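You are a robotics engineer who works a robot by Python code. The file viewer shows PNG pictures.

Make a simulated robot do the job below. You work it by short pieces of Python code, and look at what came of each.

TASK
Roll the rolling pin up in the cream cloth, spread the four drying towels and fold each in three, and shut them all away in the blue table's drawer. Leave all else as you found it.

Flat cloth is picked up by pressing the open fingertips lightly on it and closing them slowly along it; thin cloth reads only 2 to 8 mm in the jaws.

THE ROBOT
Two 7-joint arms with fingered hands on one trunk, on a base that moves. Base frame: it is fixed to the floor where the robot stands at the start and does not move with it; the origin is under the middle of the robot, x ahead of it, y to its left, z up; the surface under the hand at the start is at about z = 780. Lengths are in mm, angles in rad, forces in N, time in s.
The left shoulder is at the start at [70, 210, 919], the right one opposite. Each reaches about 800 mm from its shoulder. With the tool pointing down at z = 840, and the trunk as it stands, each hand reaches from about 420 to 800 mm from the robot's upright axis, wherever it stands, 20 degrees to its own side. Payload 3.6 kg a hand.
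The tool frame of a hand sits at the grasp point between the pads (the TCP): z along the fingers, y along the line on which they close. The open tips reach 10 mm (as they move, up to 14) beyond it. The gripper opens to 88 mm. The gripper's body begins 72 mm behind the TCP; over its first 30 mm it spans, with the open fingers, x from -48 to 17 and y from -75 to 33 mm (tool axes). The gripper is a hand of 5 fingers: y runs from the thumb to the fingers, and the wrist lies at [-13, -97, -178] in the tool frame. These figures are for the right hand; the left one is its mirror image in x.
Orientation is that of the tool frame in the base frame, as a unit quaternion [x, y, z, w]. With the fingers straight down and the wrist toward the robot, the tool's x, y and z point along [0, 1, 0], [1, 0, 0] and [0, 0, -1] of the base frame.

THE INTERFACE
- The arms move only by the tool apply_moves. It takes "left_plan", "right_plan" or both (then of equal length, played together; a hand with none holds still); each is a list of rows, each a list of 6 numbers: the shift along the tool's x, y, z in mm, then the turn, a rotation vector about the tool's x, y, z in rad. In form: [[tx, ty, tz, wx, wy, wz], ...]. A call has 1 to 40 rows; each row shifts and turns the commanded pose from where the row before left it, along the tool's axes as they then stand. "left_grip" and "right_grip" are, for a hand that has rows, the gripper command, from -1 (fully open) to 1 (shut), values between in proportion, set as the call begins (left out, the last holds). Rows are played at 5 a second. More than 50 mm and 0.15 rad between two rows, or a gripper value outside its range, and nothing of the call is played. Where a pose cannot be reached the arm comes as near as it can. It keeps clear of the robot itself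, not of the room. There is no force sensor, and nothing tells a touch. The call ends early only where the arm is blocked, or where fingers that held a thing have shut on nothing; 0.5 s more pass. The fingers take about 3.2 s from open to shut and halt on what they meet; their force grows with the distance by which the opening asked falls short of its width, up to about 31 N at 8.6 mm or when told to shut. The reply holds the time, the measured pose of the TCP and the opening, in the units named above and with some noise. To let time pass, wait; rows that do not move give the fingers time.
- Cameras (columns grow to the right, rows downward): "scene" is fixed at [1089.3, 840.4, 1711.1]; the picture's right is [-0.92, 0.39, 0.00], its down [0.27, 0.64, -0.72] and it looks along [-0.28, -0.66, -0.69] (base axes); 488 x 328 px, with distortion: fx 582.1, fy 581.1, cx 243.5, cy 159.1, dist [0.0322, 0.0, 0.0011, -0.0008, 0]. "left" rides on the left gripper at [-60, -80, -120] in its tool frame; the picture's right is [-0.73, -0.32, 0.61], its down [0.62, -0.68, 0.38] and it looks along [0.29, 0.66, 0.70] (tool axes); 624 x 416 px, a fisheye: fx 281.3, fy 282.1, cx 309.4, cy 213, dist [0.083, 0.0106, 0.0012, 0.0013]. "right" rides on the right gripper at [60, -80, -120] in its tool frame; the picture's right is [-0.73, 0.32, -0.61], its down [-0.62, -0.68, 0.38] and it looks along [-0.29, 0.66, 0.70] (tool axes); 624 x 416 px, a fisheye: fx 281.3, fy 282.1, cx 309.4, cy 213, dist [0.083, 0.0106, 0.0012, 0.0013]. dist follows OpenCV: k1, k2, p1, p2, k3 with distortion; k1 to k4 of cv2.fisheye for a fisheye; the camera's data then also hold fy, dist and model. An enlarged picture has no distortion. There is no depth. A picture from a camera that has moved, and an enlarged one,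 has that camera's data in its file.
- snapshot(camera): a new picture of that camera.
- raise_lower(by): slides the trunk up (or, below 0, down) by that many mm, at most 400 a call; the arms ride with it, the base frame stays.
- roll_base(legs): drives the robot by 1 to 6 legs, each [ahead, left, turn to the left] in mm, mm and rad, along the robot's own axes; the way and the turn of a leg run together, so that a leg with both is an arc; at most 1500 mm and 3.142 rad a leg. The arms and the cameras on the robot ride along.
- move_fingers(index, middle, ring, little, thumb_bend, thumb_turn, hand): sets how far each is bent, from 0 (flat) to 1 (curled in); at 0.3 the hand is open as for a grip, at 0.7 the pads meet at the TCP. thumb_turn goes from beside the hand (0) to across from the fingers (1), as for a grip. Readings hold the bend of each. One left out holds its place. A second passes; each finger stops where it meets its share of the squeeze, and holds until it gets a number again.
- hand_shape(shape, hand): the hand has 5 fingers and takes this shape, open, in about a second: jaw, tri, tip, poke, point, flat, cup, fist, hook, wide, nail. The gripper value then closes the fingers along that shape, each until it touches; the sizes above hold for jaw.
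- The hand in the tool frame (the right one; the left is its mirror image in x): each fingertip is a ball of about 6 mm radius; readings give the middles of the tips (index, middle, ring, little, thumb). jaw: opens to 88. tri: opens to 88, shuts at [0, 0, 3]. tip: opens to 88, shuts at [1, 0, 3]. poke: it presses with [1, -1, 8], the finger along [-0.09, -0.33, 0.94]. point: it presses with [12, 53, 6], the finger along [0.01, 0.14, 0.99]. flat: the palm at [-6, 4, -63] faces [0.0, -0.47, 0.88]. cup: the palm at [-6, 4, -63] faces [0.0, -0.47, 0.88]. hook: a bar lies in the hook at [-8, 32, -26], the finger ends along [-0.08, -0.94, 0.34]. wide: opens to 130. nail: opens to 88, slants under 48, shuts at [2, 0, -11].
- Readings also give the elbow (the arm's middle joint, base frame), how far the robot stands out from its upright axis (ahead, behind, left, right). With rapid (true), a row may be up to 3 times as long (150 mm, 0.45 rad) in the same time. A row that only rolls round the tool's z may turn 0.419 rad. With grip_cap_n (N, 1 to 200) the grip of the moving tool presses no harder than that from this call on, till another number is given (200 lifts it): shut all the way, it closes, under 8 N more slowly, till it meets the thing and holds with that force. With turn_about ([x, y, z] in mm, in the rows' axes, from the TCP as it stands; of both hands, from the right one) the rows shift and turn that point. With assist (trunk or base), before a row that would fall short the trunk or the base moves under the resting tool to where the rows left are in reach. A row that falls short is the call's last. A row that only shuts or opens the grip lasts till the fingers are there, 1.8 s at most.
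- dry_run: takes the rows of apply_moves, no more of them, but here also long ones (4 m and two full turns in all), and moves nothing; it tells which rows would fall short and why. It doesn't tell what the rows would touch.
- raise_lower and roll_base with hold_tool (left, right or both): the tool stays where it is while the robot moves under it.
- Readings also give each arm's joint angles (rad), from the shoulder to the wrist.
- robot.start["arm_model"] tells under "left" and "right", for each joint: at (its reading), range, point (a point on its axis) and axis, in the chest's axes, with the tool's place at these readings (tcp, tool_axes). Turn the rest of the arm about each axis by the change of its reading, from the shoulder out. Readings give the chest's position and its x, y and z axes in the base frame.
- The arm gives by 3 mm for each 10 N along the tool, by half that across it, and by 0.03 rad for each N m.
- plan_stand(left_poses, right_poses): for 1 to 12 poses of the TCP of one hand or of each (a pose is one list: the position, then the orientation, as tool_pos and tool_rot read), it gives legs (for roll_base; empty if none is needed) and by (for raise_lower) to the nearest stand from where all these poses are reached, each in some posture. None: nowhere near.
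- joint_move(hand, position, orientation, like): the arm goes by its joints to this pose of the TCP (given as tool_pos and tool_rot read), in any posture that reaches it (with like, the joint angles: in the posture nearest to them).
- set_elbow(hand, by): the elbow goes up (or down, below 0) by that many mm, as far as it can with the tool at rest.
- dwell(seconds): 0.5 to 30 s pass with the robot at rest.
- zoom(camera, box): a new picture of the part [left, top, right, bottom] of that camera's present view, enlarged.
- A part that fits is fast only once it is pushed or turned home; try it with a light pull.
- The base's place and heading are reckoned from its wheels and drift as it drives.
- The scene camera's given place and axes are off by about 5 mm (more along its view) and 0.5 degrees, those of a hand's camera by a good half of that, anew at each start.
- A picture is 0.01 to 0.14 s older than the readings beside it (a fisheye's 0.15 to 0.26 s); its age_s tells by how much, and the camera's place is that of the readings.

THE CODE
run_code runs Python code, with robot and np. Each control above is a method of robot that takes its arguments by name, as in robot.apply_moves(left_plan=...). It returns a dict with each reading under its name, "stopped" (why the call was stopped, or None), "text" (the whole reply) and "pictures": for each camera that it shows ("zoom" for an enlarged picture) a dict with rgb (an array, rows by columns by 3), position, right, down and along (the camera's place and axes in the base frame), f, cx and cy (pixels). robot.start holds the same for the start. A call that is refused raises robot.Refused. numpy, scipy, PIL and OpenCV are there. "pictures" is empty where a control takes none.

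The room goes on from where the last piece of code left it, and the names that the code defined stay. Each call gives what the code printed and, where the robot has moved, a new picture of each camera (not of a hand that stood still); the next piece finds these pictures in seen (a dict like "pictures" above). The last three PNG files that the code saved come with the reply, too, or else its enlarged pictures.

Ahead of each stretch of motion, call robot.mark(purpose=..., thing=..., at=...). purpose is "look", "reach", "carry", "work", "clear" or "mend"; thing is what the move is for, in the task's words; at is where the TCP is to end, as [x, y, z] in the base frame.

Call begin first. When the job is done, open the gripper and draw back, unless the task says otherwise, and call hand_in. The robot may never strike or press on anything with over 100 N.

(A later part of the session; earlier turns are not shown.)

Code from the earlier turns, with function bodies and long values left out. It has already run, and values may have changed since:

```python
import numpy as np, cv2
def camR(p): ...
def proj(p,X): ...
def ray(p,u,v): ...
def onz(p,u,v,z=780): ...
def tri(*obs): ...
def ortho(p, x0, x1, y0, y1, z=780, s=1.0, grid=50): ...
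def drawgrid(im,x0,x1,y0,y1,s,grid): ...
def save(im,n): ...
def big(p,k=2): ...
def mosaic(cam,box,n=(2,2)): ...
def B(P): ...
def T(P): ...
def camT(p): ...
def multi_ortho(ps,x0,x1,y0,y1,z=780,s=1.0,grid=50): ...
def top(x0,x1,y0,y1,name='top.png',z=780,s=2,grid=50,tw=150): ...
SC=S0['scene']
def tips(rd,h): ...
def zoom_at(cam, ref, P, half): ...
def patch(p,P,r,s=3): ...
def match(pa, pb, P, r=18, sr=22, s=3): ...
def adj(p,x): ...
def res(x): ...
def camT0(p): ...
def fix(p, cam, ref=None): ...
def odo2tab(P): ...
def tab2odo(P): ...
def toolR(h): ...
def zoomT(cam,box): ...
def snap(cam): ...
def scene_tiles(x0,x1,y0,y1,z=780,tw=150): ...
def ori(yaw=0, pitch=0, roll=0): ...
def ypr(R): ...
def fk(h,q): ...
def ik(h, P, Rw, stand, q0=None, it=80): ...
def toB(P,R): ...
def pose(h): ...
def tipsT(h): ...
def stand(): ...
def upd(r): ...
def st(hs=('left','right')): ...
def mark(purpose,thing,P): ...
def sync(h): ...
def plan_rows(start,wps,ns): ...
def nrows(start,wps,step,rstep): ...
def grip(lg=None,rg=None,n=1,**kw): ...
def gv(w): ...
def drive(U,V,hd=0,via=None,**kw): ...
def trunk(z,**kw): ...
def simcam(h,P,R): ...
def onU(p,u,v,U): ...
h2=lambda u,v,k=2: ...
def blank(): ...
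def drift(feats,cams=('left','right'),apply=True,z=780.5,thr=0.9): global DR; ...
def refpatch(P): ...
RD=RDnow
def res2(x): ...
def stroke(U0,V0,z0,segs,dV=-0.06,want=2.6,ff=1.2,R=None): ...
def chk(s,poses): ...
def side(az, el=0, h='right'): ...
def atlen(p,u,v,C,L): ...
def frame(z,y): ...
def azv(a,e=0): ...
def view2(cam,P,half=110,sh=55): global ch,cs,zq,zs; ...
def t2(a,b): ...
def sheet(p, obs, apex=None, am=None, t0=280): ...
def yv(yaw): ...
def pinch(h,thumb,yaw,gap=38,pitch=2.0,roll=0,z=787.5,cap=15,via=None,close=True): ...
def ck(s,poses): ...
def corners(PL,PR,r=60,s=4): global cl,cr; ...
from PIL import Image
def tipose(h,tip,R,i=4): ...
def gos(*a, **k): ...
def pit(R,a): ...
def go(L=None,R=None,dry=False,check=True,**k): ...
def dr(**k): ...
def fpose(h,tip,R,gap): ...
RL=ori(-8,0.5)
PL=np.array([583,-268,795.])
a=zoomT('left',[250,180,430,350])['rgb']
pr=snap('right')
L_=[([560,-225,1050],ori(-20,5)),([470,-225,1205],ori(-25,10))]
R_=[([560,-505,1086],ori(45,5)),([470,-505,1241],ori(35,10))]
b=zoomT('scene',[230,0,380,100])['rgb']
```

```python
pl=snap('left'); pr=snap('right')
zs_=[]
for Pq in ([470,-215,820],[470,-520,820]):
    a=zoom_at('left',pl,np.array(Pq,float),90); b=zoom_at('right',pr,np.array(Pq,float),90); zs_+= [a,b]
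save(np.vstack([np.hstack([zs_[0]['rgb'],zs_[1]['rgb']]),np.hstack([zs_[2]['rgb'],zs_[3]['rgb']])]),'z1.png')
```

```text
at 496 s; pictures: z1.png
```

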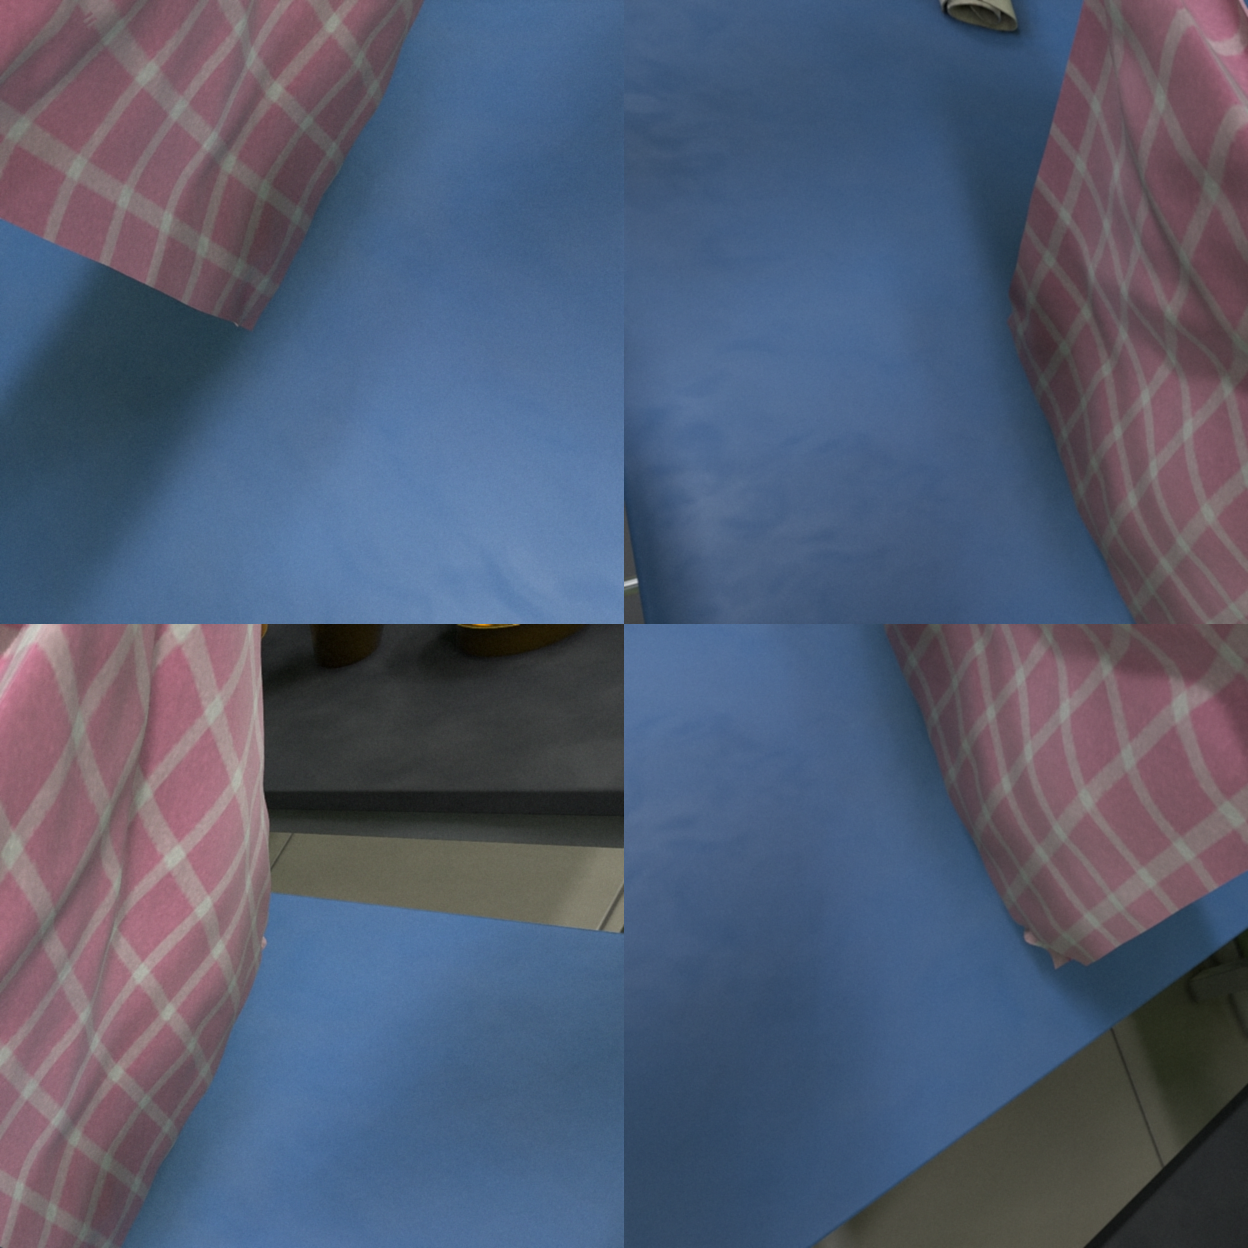

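```python
sc=snap('scene')
print(tri((zs_[0],236,323),(sc,329.3,37.0)))
print(tri((zs_[2],265,321),(zs_[3],434,343)))
print(tri((zs_[2],265,321),(zs_[3],403,312)))
# look at the hanging sheet in its own plane
def vplane(p,U,V0,V1,z0,z1,s=1.5):
    Vs=np.arange(V1,V0,-1/s); Zs=np.arange(z1,z0,-1/s)
    G=np.stack([np.full((len(Zs),len(Vs)),U),*np.meshgrid(Vs,Zs)],-1)
    uv=proj(p,G.reshape(-1,3)).reshape(len(Zs),len(Vs),2).astype(np.float32)
    im=cv2.remap(p['rgb'],uv[...,0],uv[...,1],cv2.INTER_CUBIC)
    for z in range(int(np.ceil(z0/50)*50),int(z1),50):
        y=int((z1-z)*s); cv2.line(im,(0,y),(20,y),(255,255,0),1); cv2.putText(im,str(z),(22,y+4),0,0.4,(255,255,0),1)
    for v in range(int(np.ceil(V0/50)*50),int(V1),50):
        x=int((V1-v)*s); cv2.line(im,(x,0),(x,12),(255,255,0),1); cv2.putText(im,str(v),(x-15,24),0,0.4,(255,255,0),1)
    return im
import cv2
save(np.hstack([vplane(pl,471,-560,-170,760,1270),vplane(pr,471,-560,-170,760,1270)]),'v1.png')
```

```text
(array([ 463.2, -217.6,  835.5]), [12.6, 12.6])
(array([ 505.4, -533.3,  784.4]), [5.1, 5.1])
(array([ 485.8, -502.7,  837.4]), [0.2, 0.2])
at 496 s; pictures: v1.png
```

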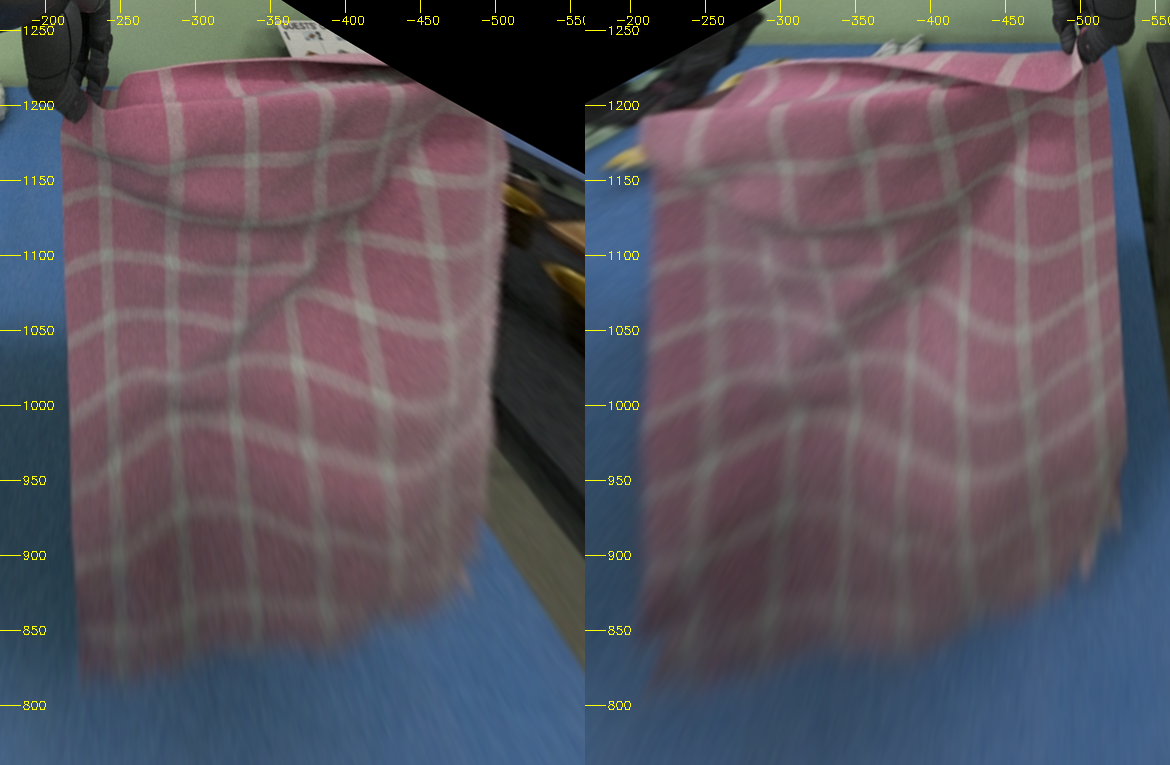

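```python
mark('work','pink drying towel',[640,-225,1042])
RL=ori(-20,5); RR=ori(35,5)
L_=[([480,-224,1180],RL),([530,-223,1148],RL),([640,-223,1044],RL)]
R_=[([480,-505,1212],RR),([530,-507,1180],RR),([640,-507,1076],RR)]
gos(L=L_,R=R_,ns=[2,3,6])
top(400,780,-560,-150,'pk_top5.png',z=782,s=2,grid=50,tw=90)
pl=snap('left'); pr=snap('right')
save(np.hstack([ortho(pl,420,700,-560,-170,782,1.6,20),ortho(pr,420,700,-560,-170,782,1.6,20)]),'o1.png')
```

```text
left [ 640.7 -223.9 1044.9] [-20.3   5.   -0.4] err [ 0.7 -0.9  0.9] gap 0.0
right [ 640.  -506.1 1076.4] [35.   4.7 -0.1] err [0.  0.9 0.4] gap 6.0
at 501 s; pictures: scene, right, left, pk_top5.png, o1.png
```

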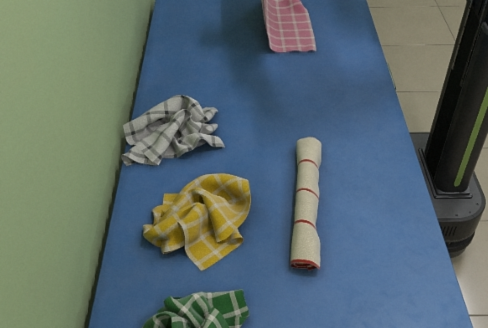

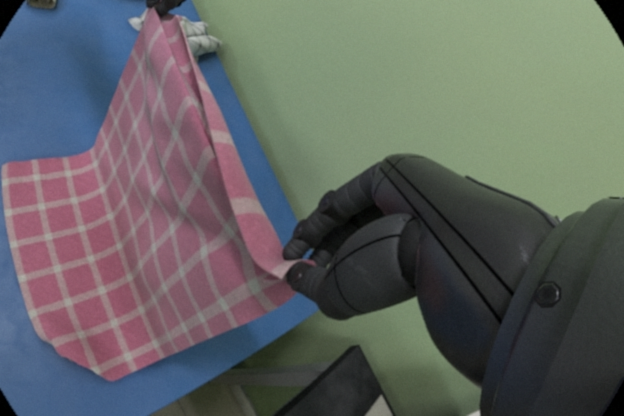

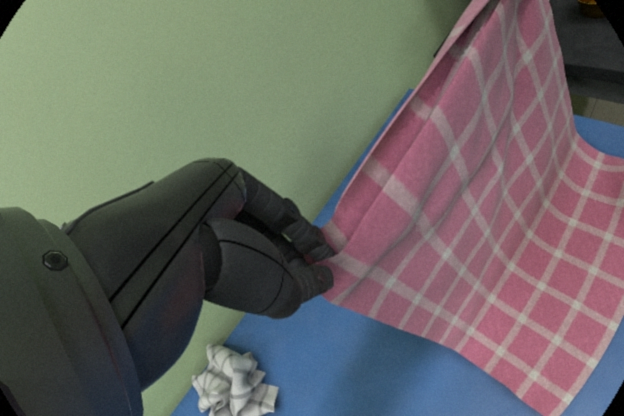

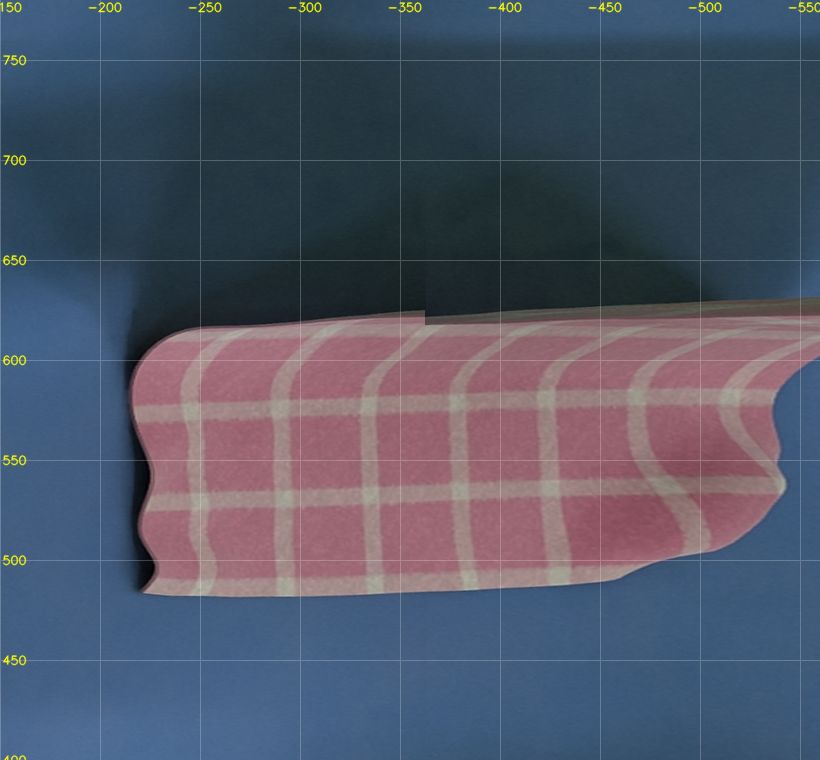

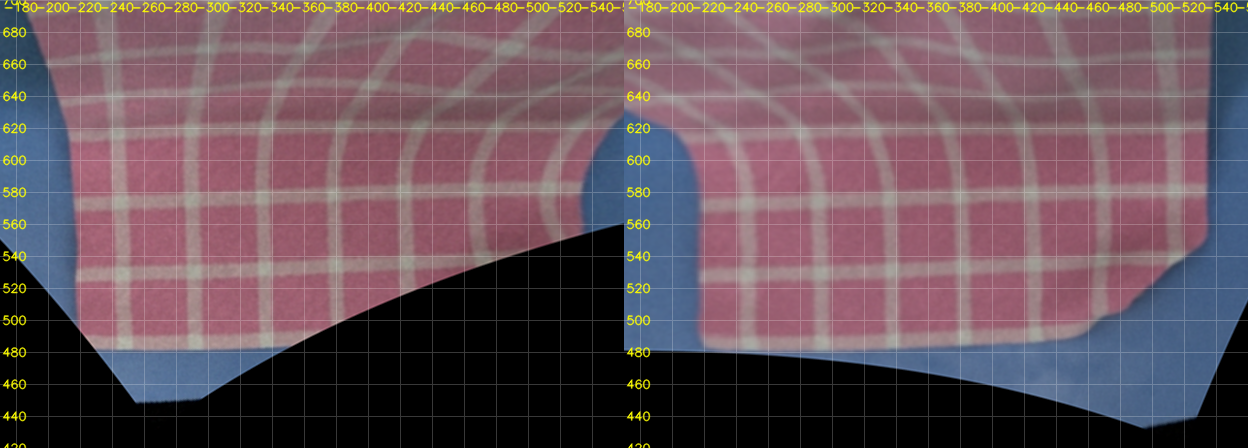

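```python
mark('mend','pink drying towel',[400,-225,1200])
gos(L=[([540,-224,1170],RL),([490,-224,1205],ori(-25,10))],R=[([540,-506,1202],RR),([490,-506,1234],ori(35,10))],step=40)
drive(0,-262,0)
upd(robot.dwell(seconds=1.0))
pl=snap('left'); pr=snap('right')
U_=pose('left')[0][0]
a=zoom_at('left',pl,np.array([U_,-510,830.]),90); b=zoom_at('right',pr,np.array([U_,-510,830.]),90)
save(np.hstack([a['rgb'],b['rgb']]),'z1.png')
save(np.hstack([vplane(pl,U_,-560,-170,760,1270),vplane(pr,U_,-560,-170,760,1270)]),'v1.png')
```

```text
left [ 491.9 -223.5 1204.7] [-24.9   9.8  -0.4] err [ 1.9  0.5 -0.3] gap 0.0
right [ 492.  -504.4 1233.1] [35.   9.6 -0.1] err [ 2.   1.6 -0.9] gap 6.0
left [ 386.  -222.1 1205.9] [-24.8  10.1  -0.2] gap 0.0 q [ 2.37  0.72 -1.7   2.34  1.49 -1.16  1.32]
right [ 386.7 -503.4 1234.5] [35.3  9.8 -0.2] gap 6.0 q [ 2.53  1.45 -1.82  2.23  1.91 -1.25  0.27]
stand [   1.8 -259.2    0.1 1198.1] t 504.6
at 506 s; pictures: scene, right, left, z1.png, v1.png
```

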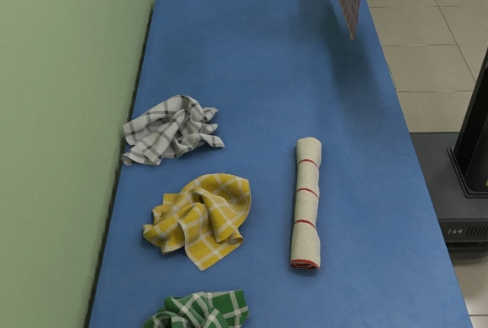

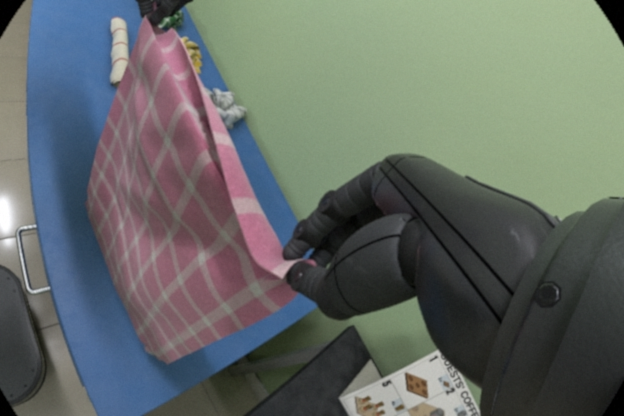

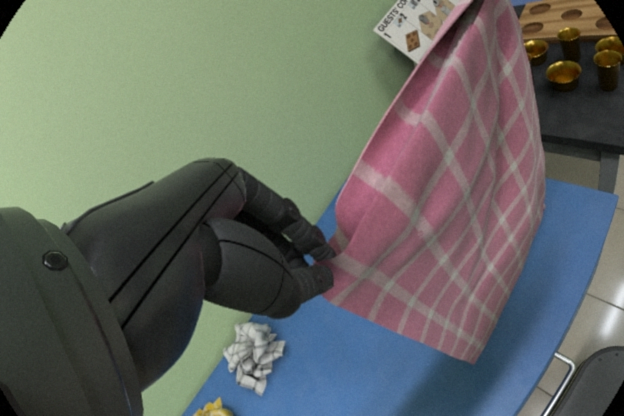

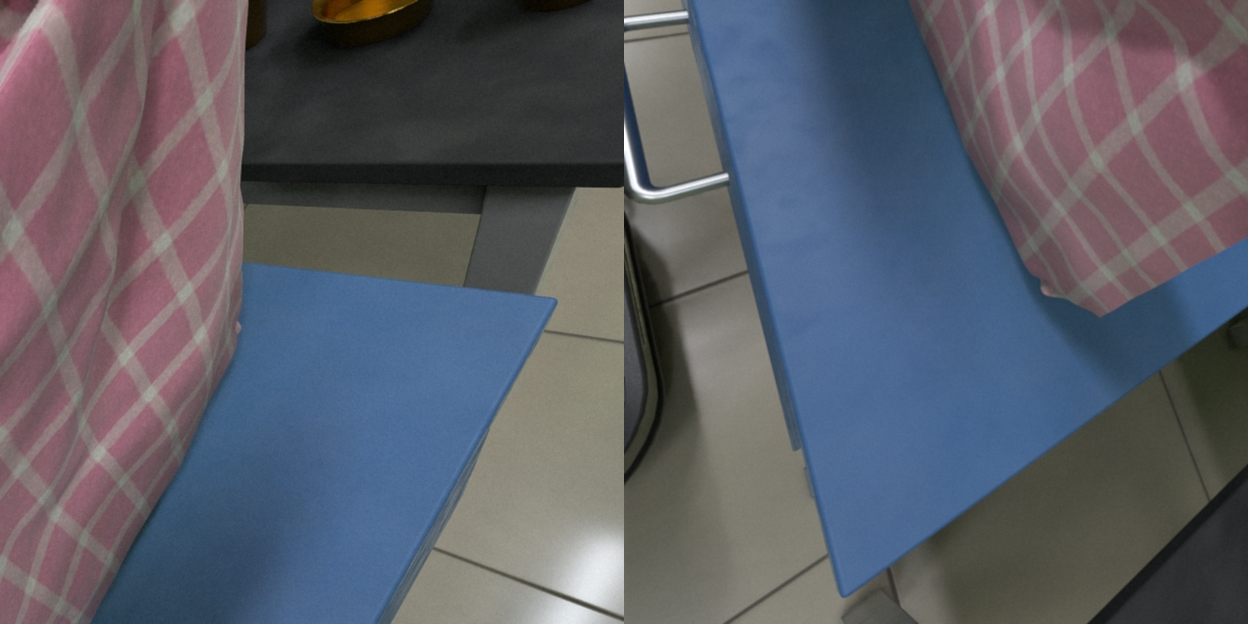

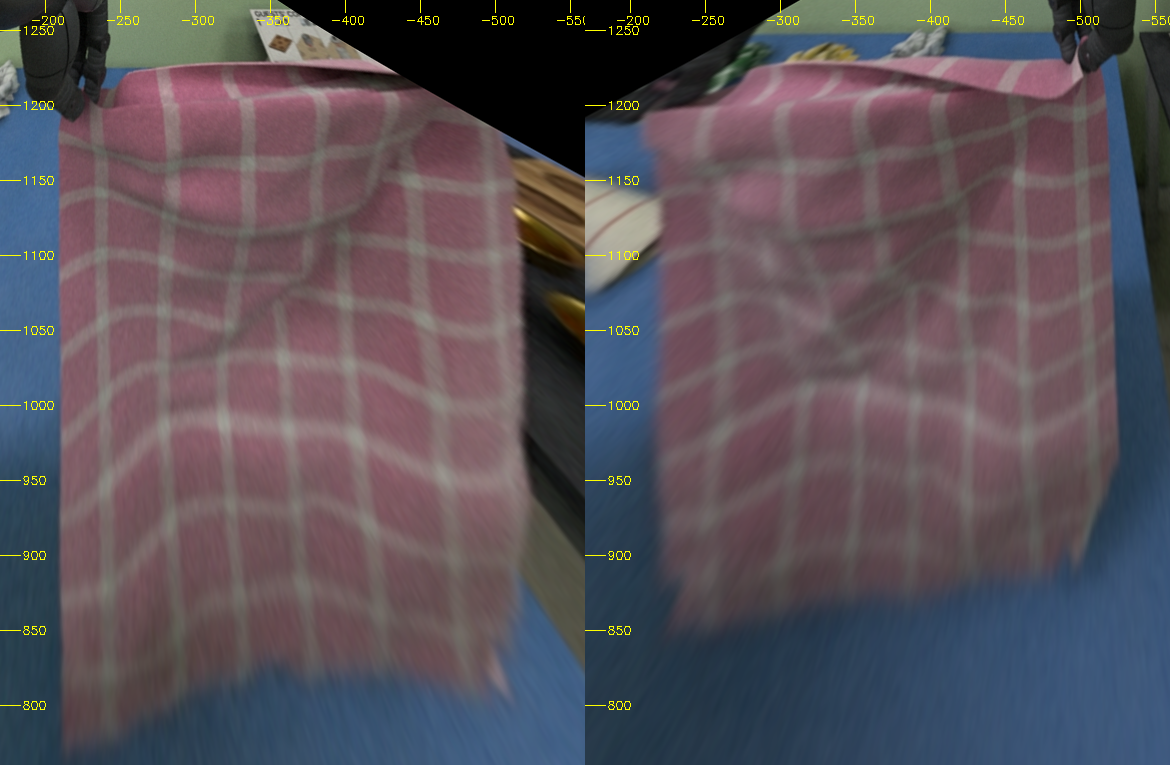

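```python
mark('work','pink drying towel',[620,-225,1044])
L_=[([405,-222,1180],ori(-24,9)),([450,-222,1150],ori(-22,7)),([545,-222,1118],RL),([620,-222,1046],RL)]
R_=[([405,-505,1205],ori(35,9)),([450,-506,1175],ori(35,7)),([545,-507,1143],RR),([620,-507,1071],RR)]
gos(L=L_,R=R_,ns=[2,3,5,4])
top(380,780,-560,-150,'pk_top5.png',z=782,s=2,grid=50,tw=90)
pl=snap('left'); pr=snap('right')
save(np.hstack([ortho(pl,420,700,-560,-170,782,1.6,20),ortho(pr,420,700,-560,-170,782,1.6,20)]),'o1.png')
save(zoom_at('right',pr,np.array([500,-500,785.]),70)['rgb'],'z2.png')
```

```text
left [ 621.  -223.5 1046.5] [-20.1   5.1  -0.4] err [ 1.  -1.5  0.5] gap 0.0
right [ 621.4 -507.  1070.9] [35.1  5.   0.2] err [ 1.4 -0.  -0.1] gap 6.2
at 511 s; pictures: scene, right, left, pk_top5.png, o1.png, z2.png
```

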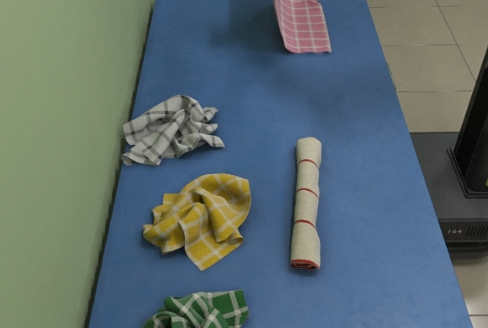

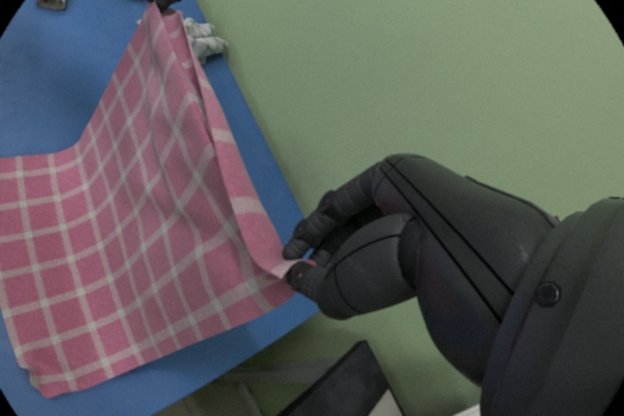

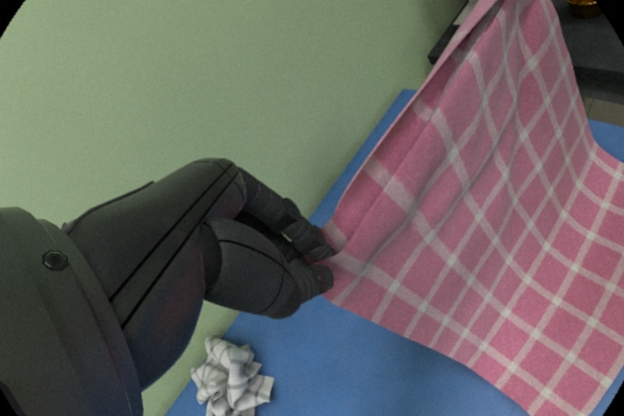

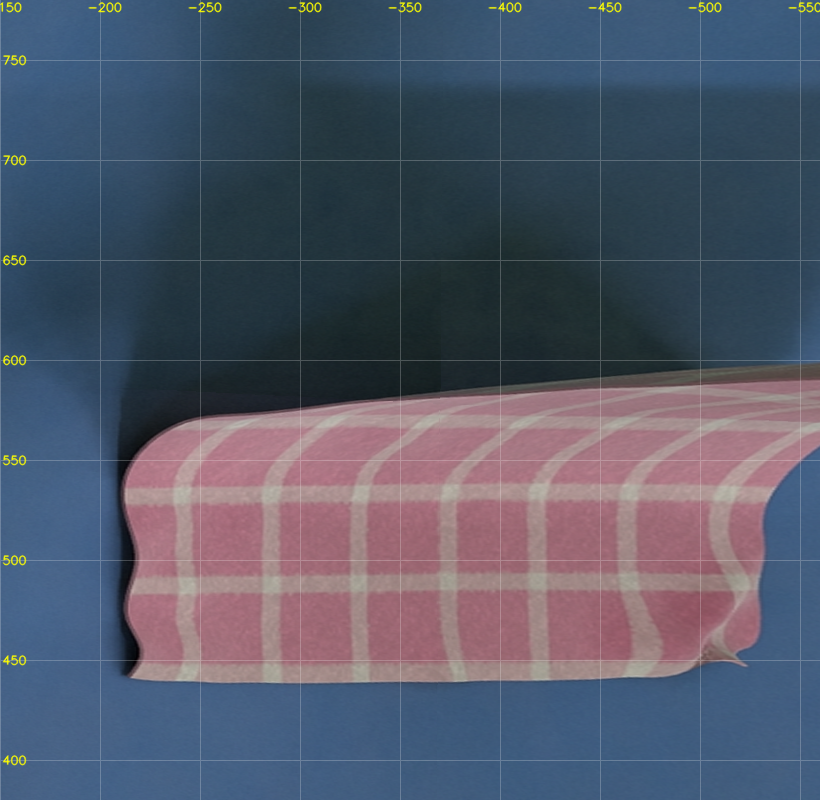

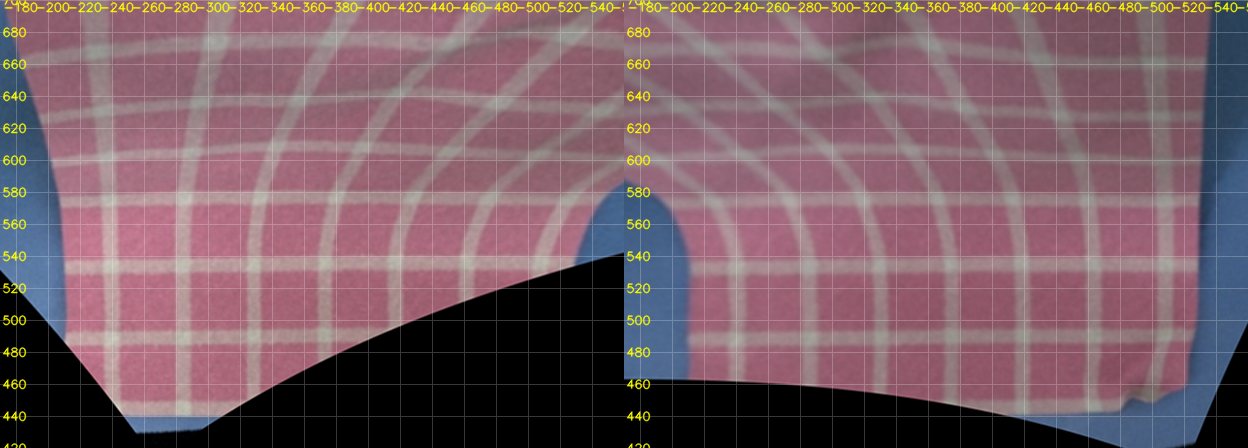

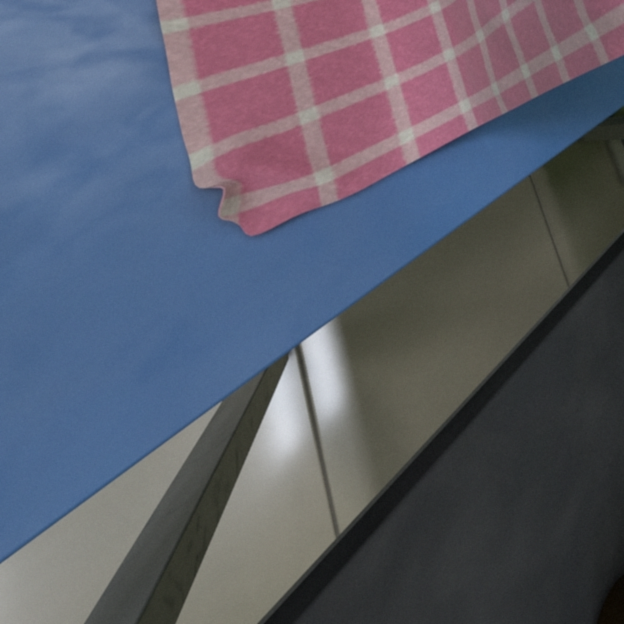

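```python
mark('work','pink drying towel',[444,-222,908])
L_=[([580,-222,1040],RL),([446,-222,910],RL)]
R_=[([580,-507,1065],RR),([446,-507,935],RR)]
gos(L=L_,R=R_,ns=[3,8])
top(380,680,-560,-150,'pk_top5.png',z=784,s=2.5,grid=50,tw=90)
st()
```

```text
left [ 448.  -223.1  910.8] [-20.1   5.2  -0.4] err [ 2.  -1.1  0.8] gap 0.0
right [ 448.2 -507.   935.1] [34.9  5.2  0.1] err [ 2.2 -0.   0.1] gap 6.2
left [ 448.  -223.1  910.8] [-20.1   5.2  -0.4] gap 0.0 q [ 1.64  0.56 -2.08  2.2   0.51 -1.1   1.69]
right [ 448.2 -507.   935.1] [34.9  5.2  0.1] gap 6.2 q [ 1.83  1.39 -2.19  2.2   1.1  -0.54  0.41]
stand [   1.9 -259.1    0.2 1198.3] t 514.2
at 515 s; pictures: scene, right, left, pk_top5.png
```

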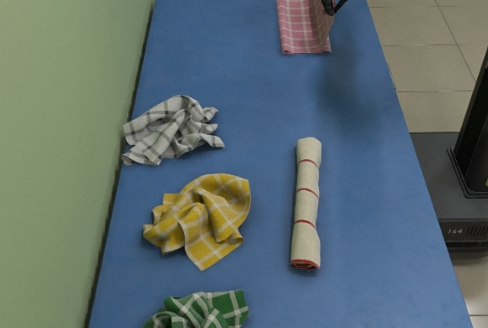

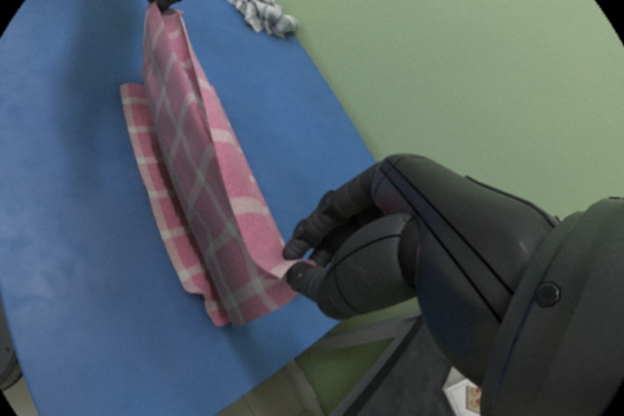

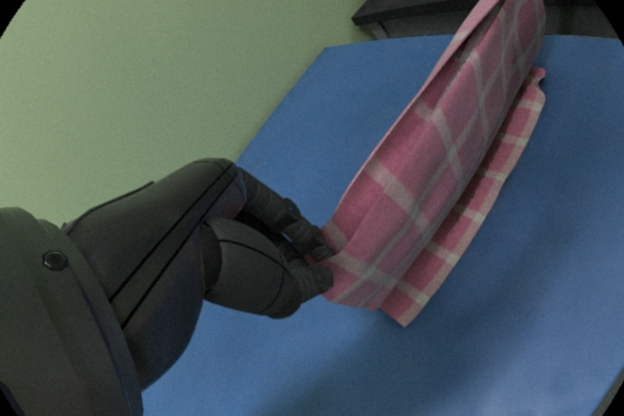

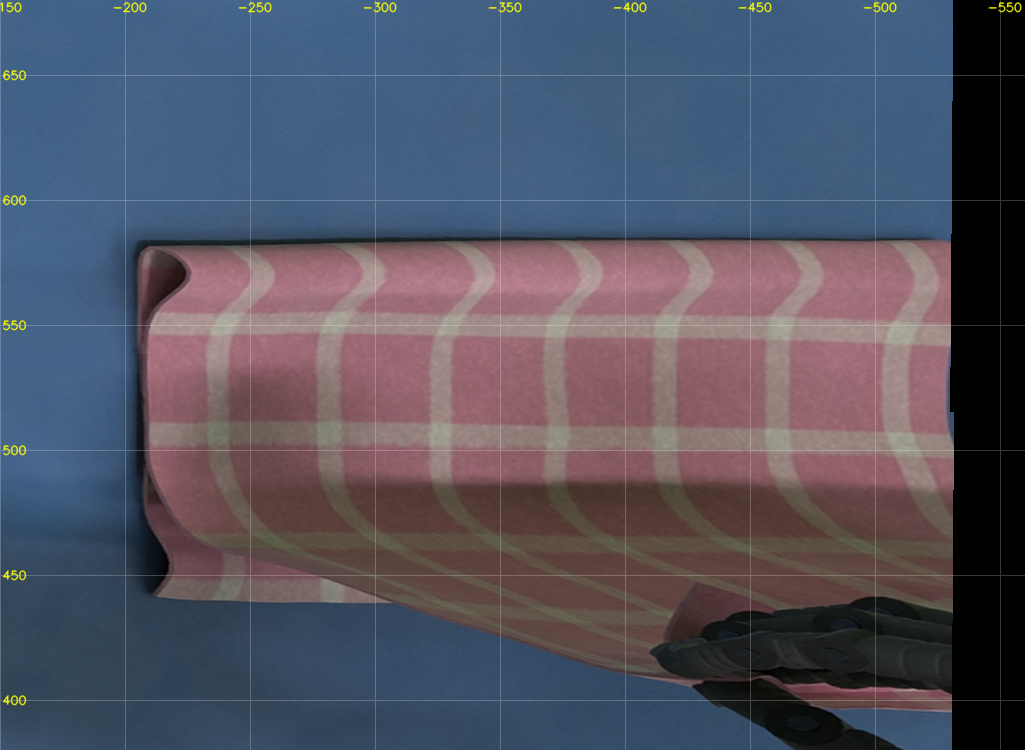

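```python
mark('work','pink drying towel',[541,-224,798])
L_=[([434,-222,896],RL),([480,-222,868],RL),([526,-223,835],ori(-15,5)),([541,-224,800],ori(-12,5))]
R_=[([434,-507,921],RR),([490,-507,886],RR),([548,-508,838],ori(45,5)),([566,-509,800],ori(50,5))]
gos(L=L_,R=R_,ns=[2,3,3,3])
top(380,680,-560,-150,'pk_top5.png',z=784,s=2.5,grid=50,tw=90)
```

```text
left [ 542.6 -225.3  800.3] [-12.1   5.   -0.4] err [ 1.6 -1.3  0.3] gap 0.0
right [ 567.7 -508.6  800.3] [49.7  5.3  0.3] err [1.7 0.4 0.3] gap 6.2
at 517 s; pictures: scene, right, left, pk_top5.png
```

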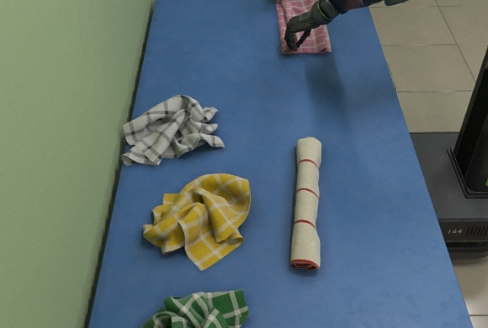

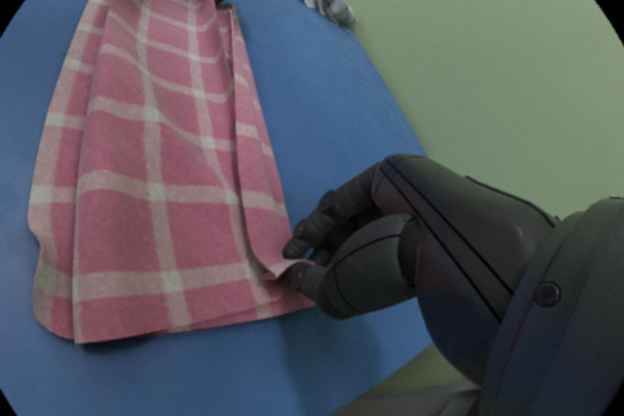

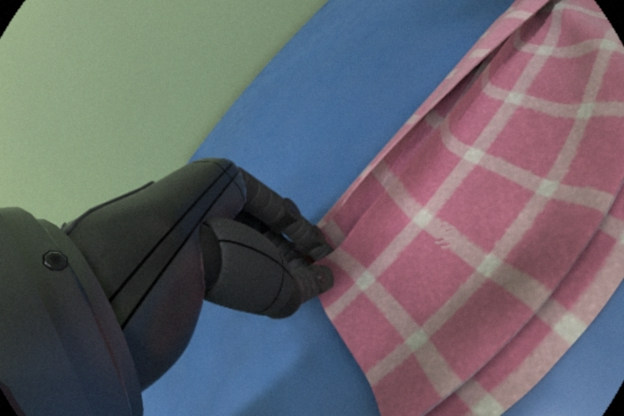

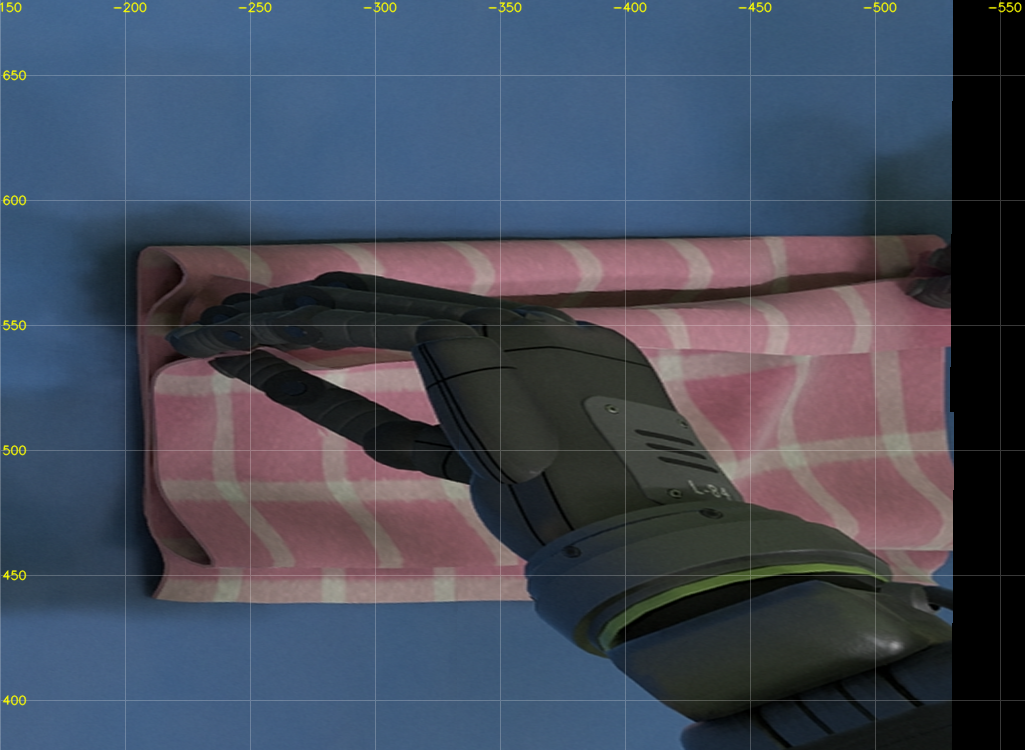

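```python
mark('clear','pink drying towel',[600,-222,860])
L_=[([541,-223,800],ori(-12,3)),([575,-222,806],ori(-12,3)),([600,-222,860],ori(-15,3))]
R_=[([562,-512,801],ori(50,3)),([585,-520,810],ori(45,3)),([600,-515,860],ori(35,3))]
gos(L=L_,R=R_,ns=[4,2,2],lg=gv(30),rg=gv(26),grip_cap_n=200)
top(380,680,-560,-150,'pk_top5.png',z=786,s=2.5,grid=50,tw=90)
```

```text
left [ 601.1 -223.1  858.3] [-15.1   2.9  -0.1] err [ 1.1 -1.1 -1.7] gap 29.9
right [ 602.4 -515.   859.9] [35.1  3.1  0.3] err [ 2.4  0.  -0.1] gap 26.0
at 520 s; pictures: scene, right, left, pk_top5.png
```

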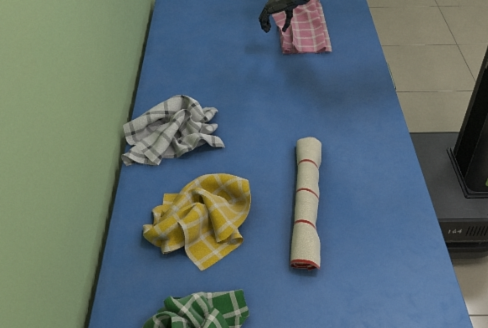

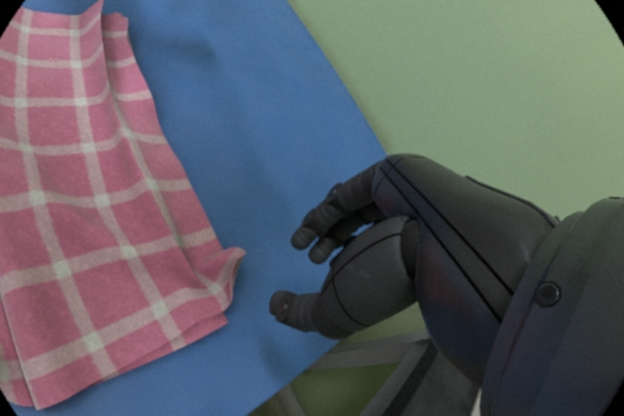

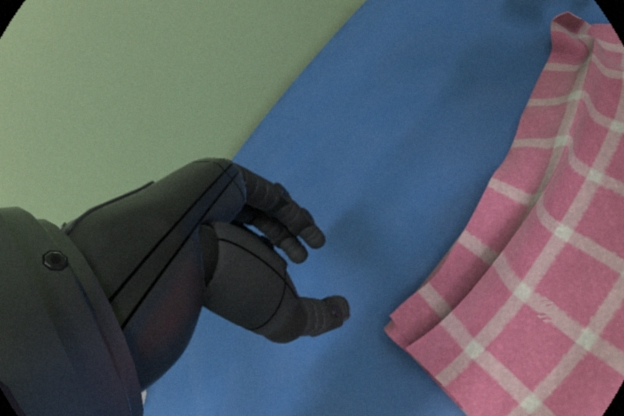

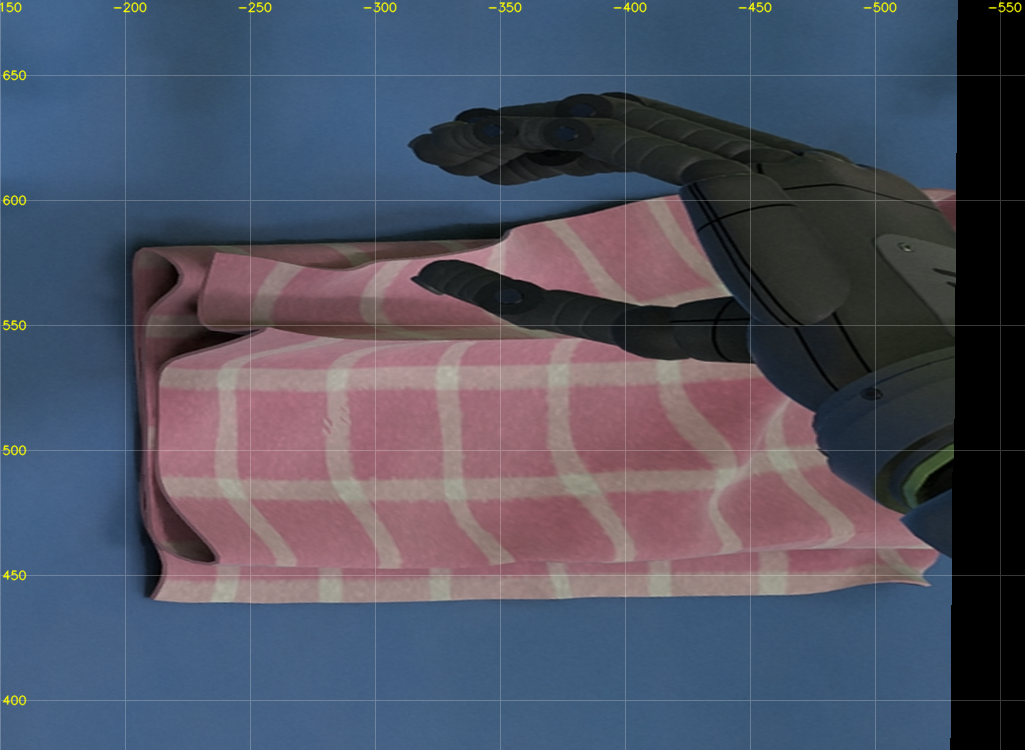

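```python
zg=zoomT('scene',[115,90,235,170]); Image.fromarray(zg['rgb']).resize((1464,984),Image.LANCZOS).save('g1.png')
zy=zoomT('scene',[135,170,290,274]); Image.fromarray(zy['rgb']).resize((1464,984),Image.LANCZOS).save('y1.png')
top(650,1000,-30,300,'g_top.png',z=790,s=3,grid=50,tw=70)
```

```text
at 520 s; pictures: g1.png, y1.png, g_top.png
```

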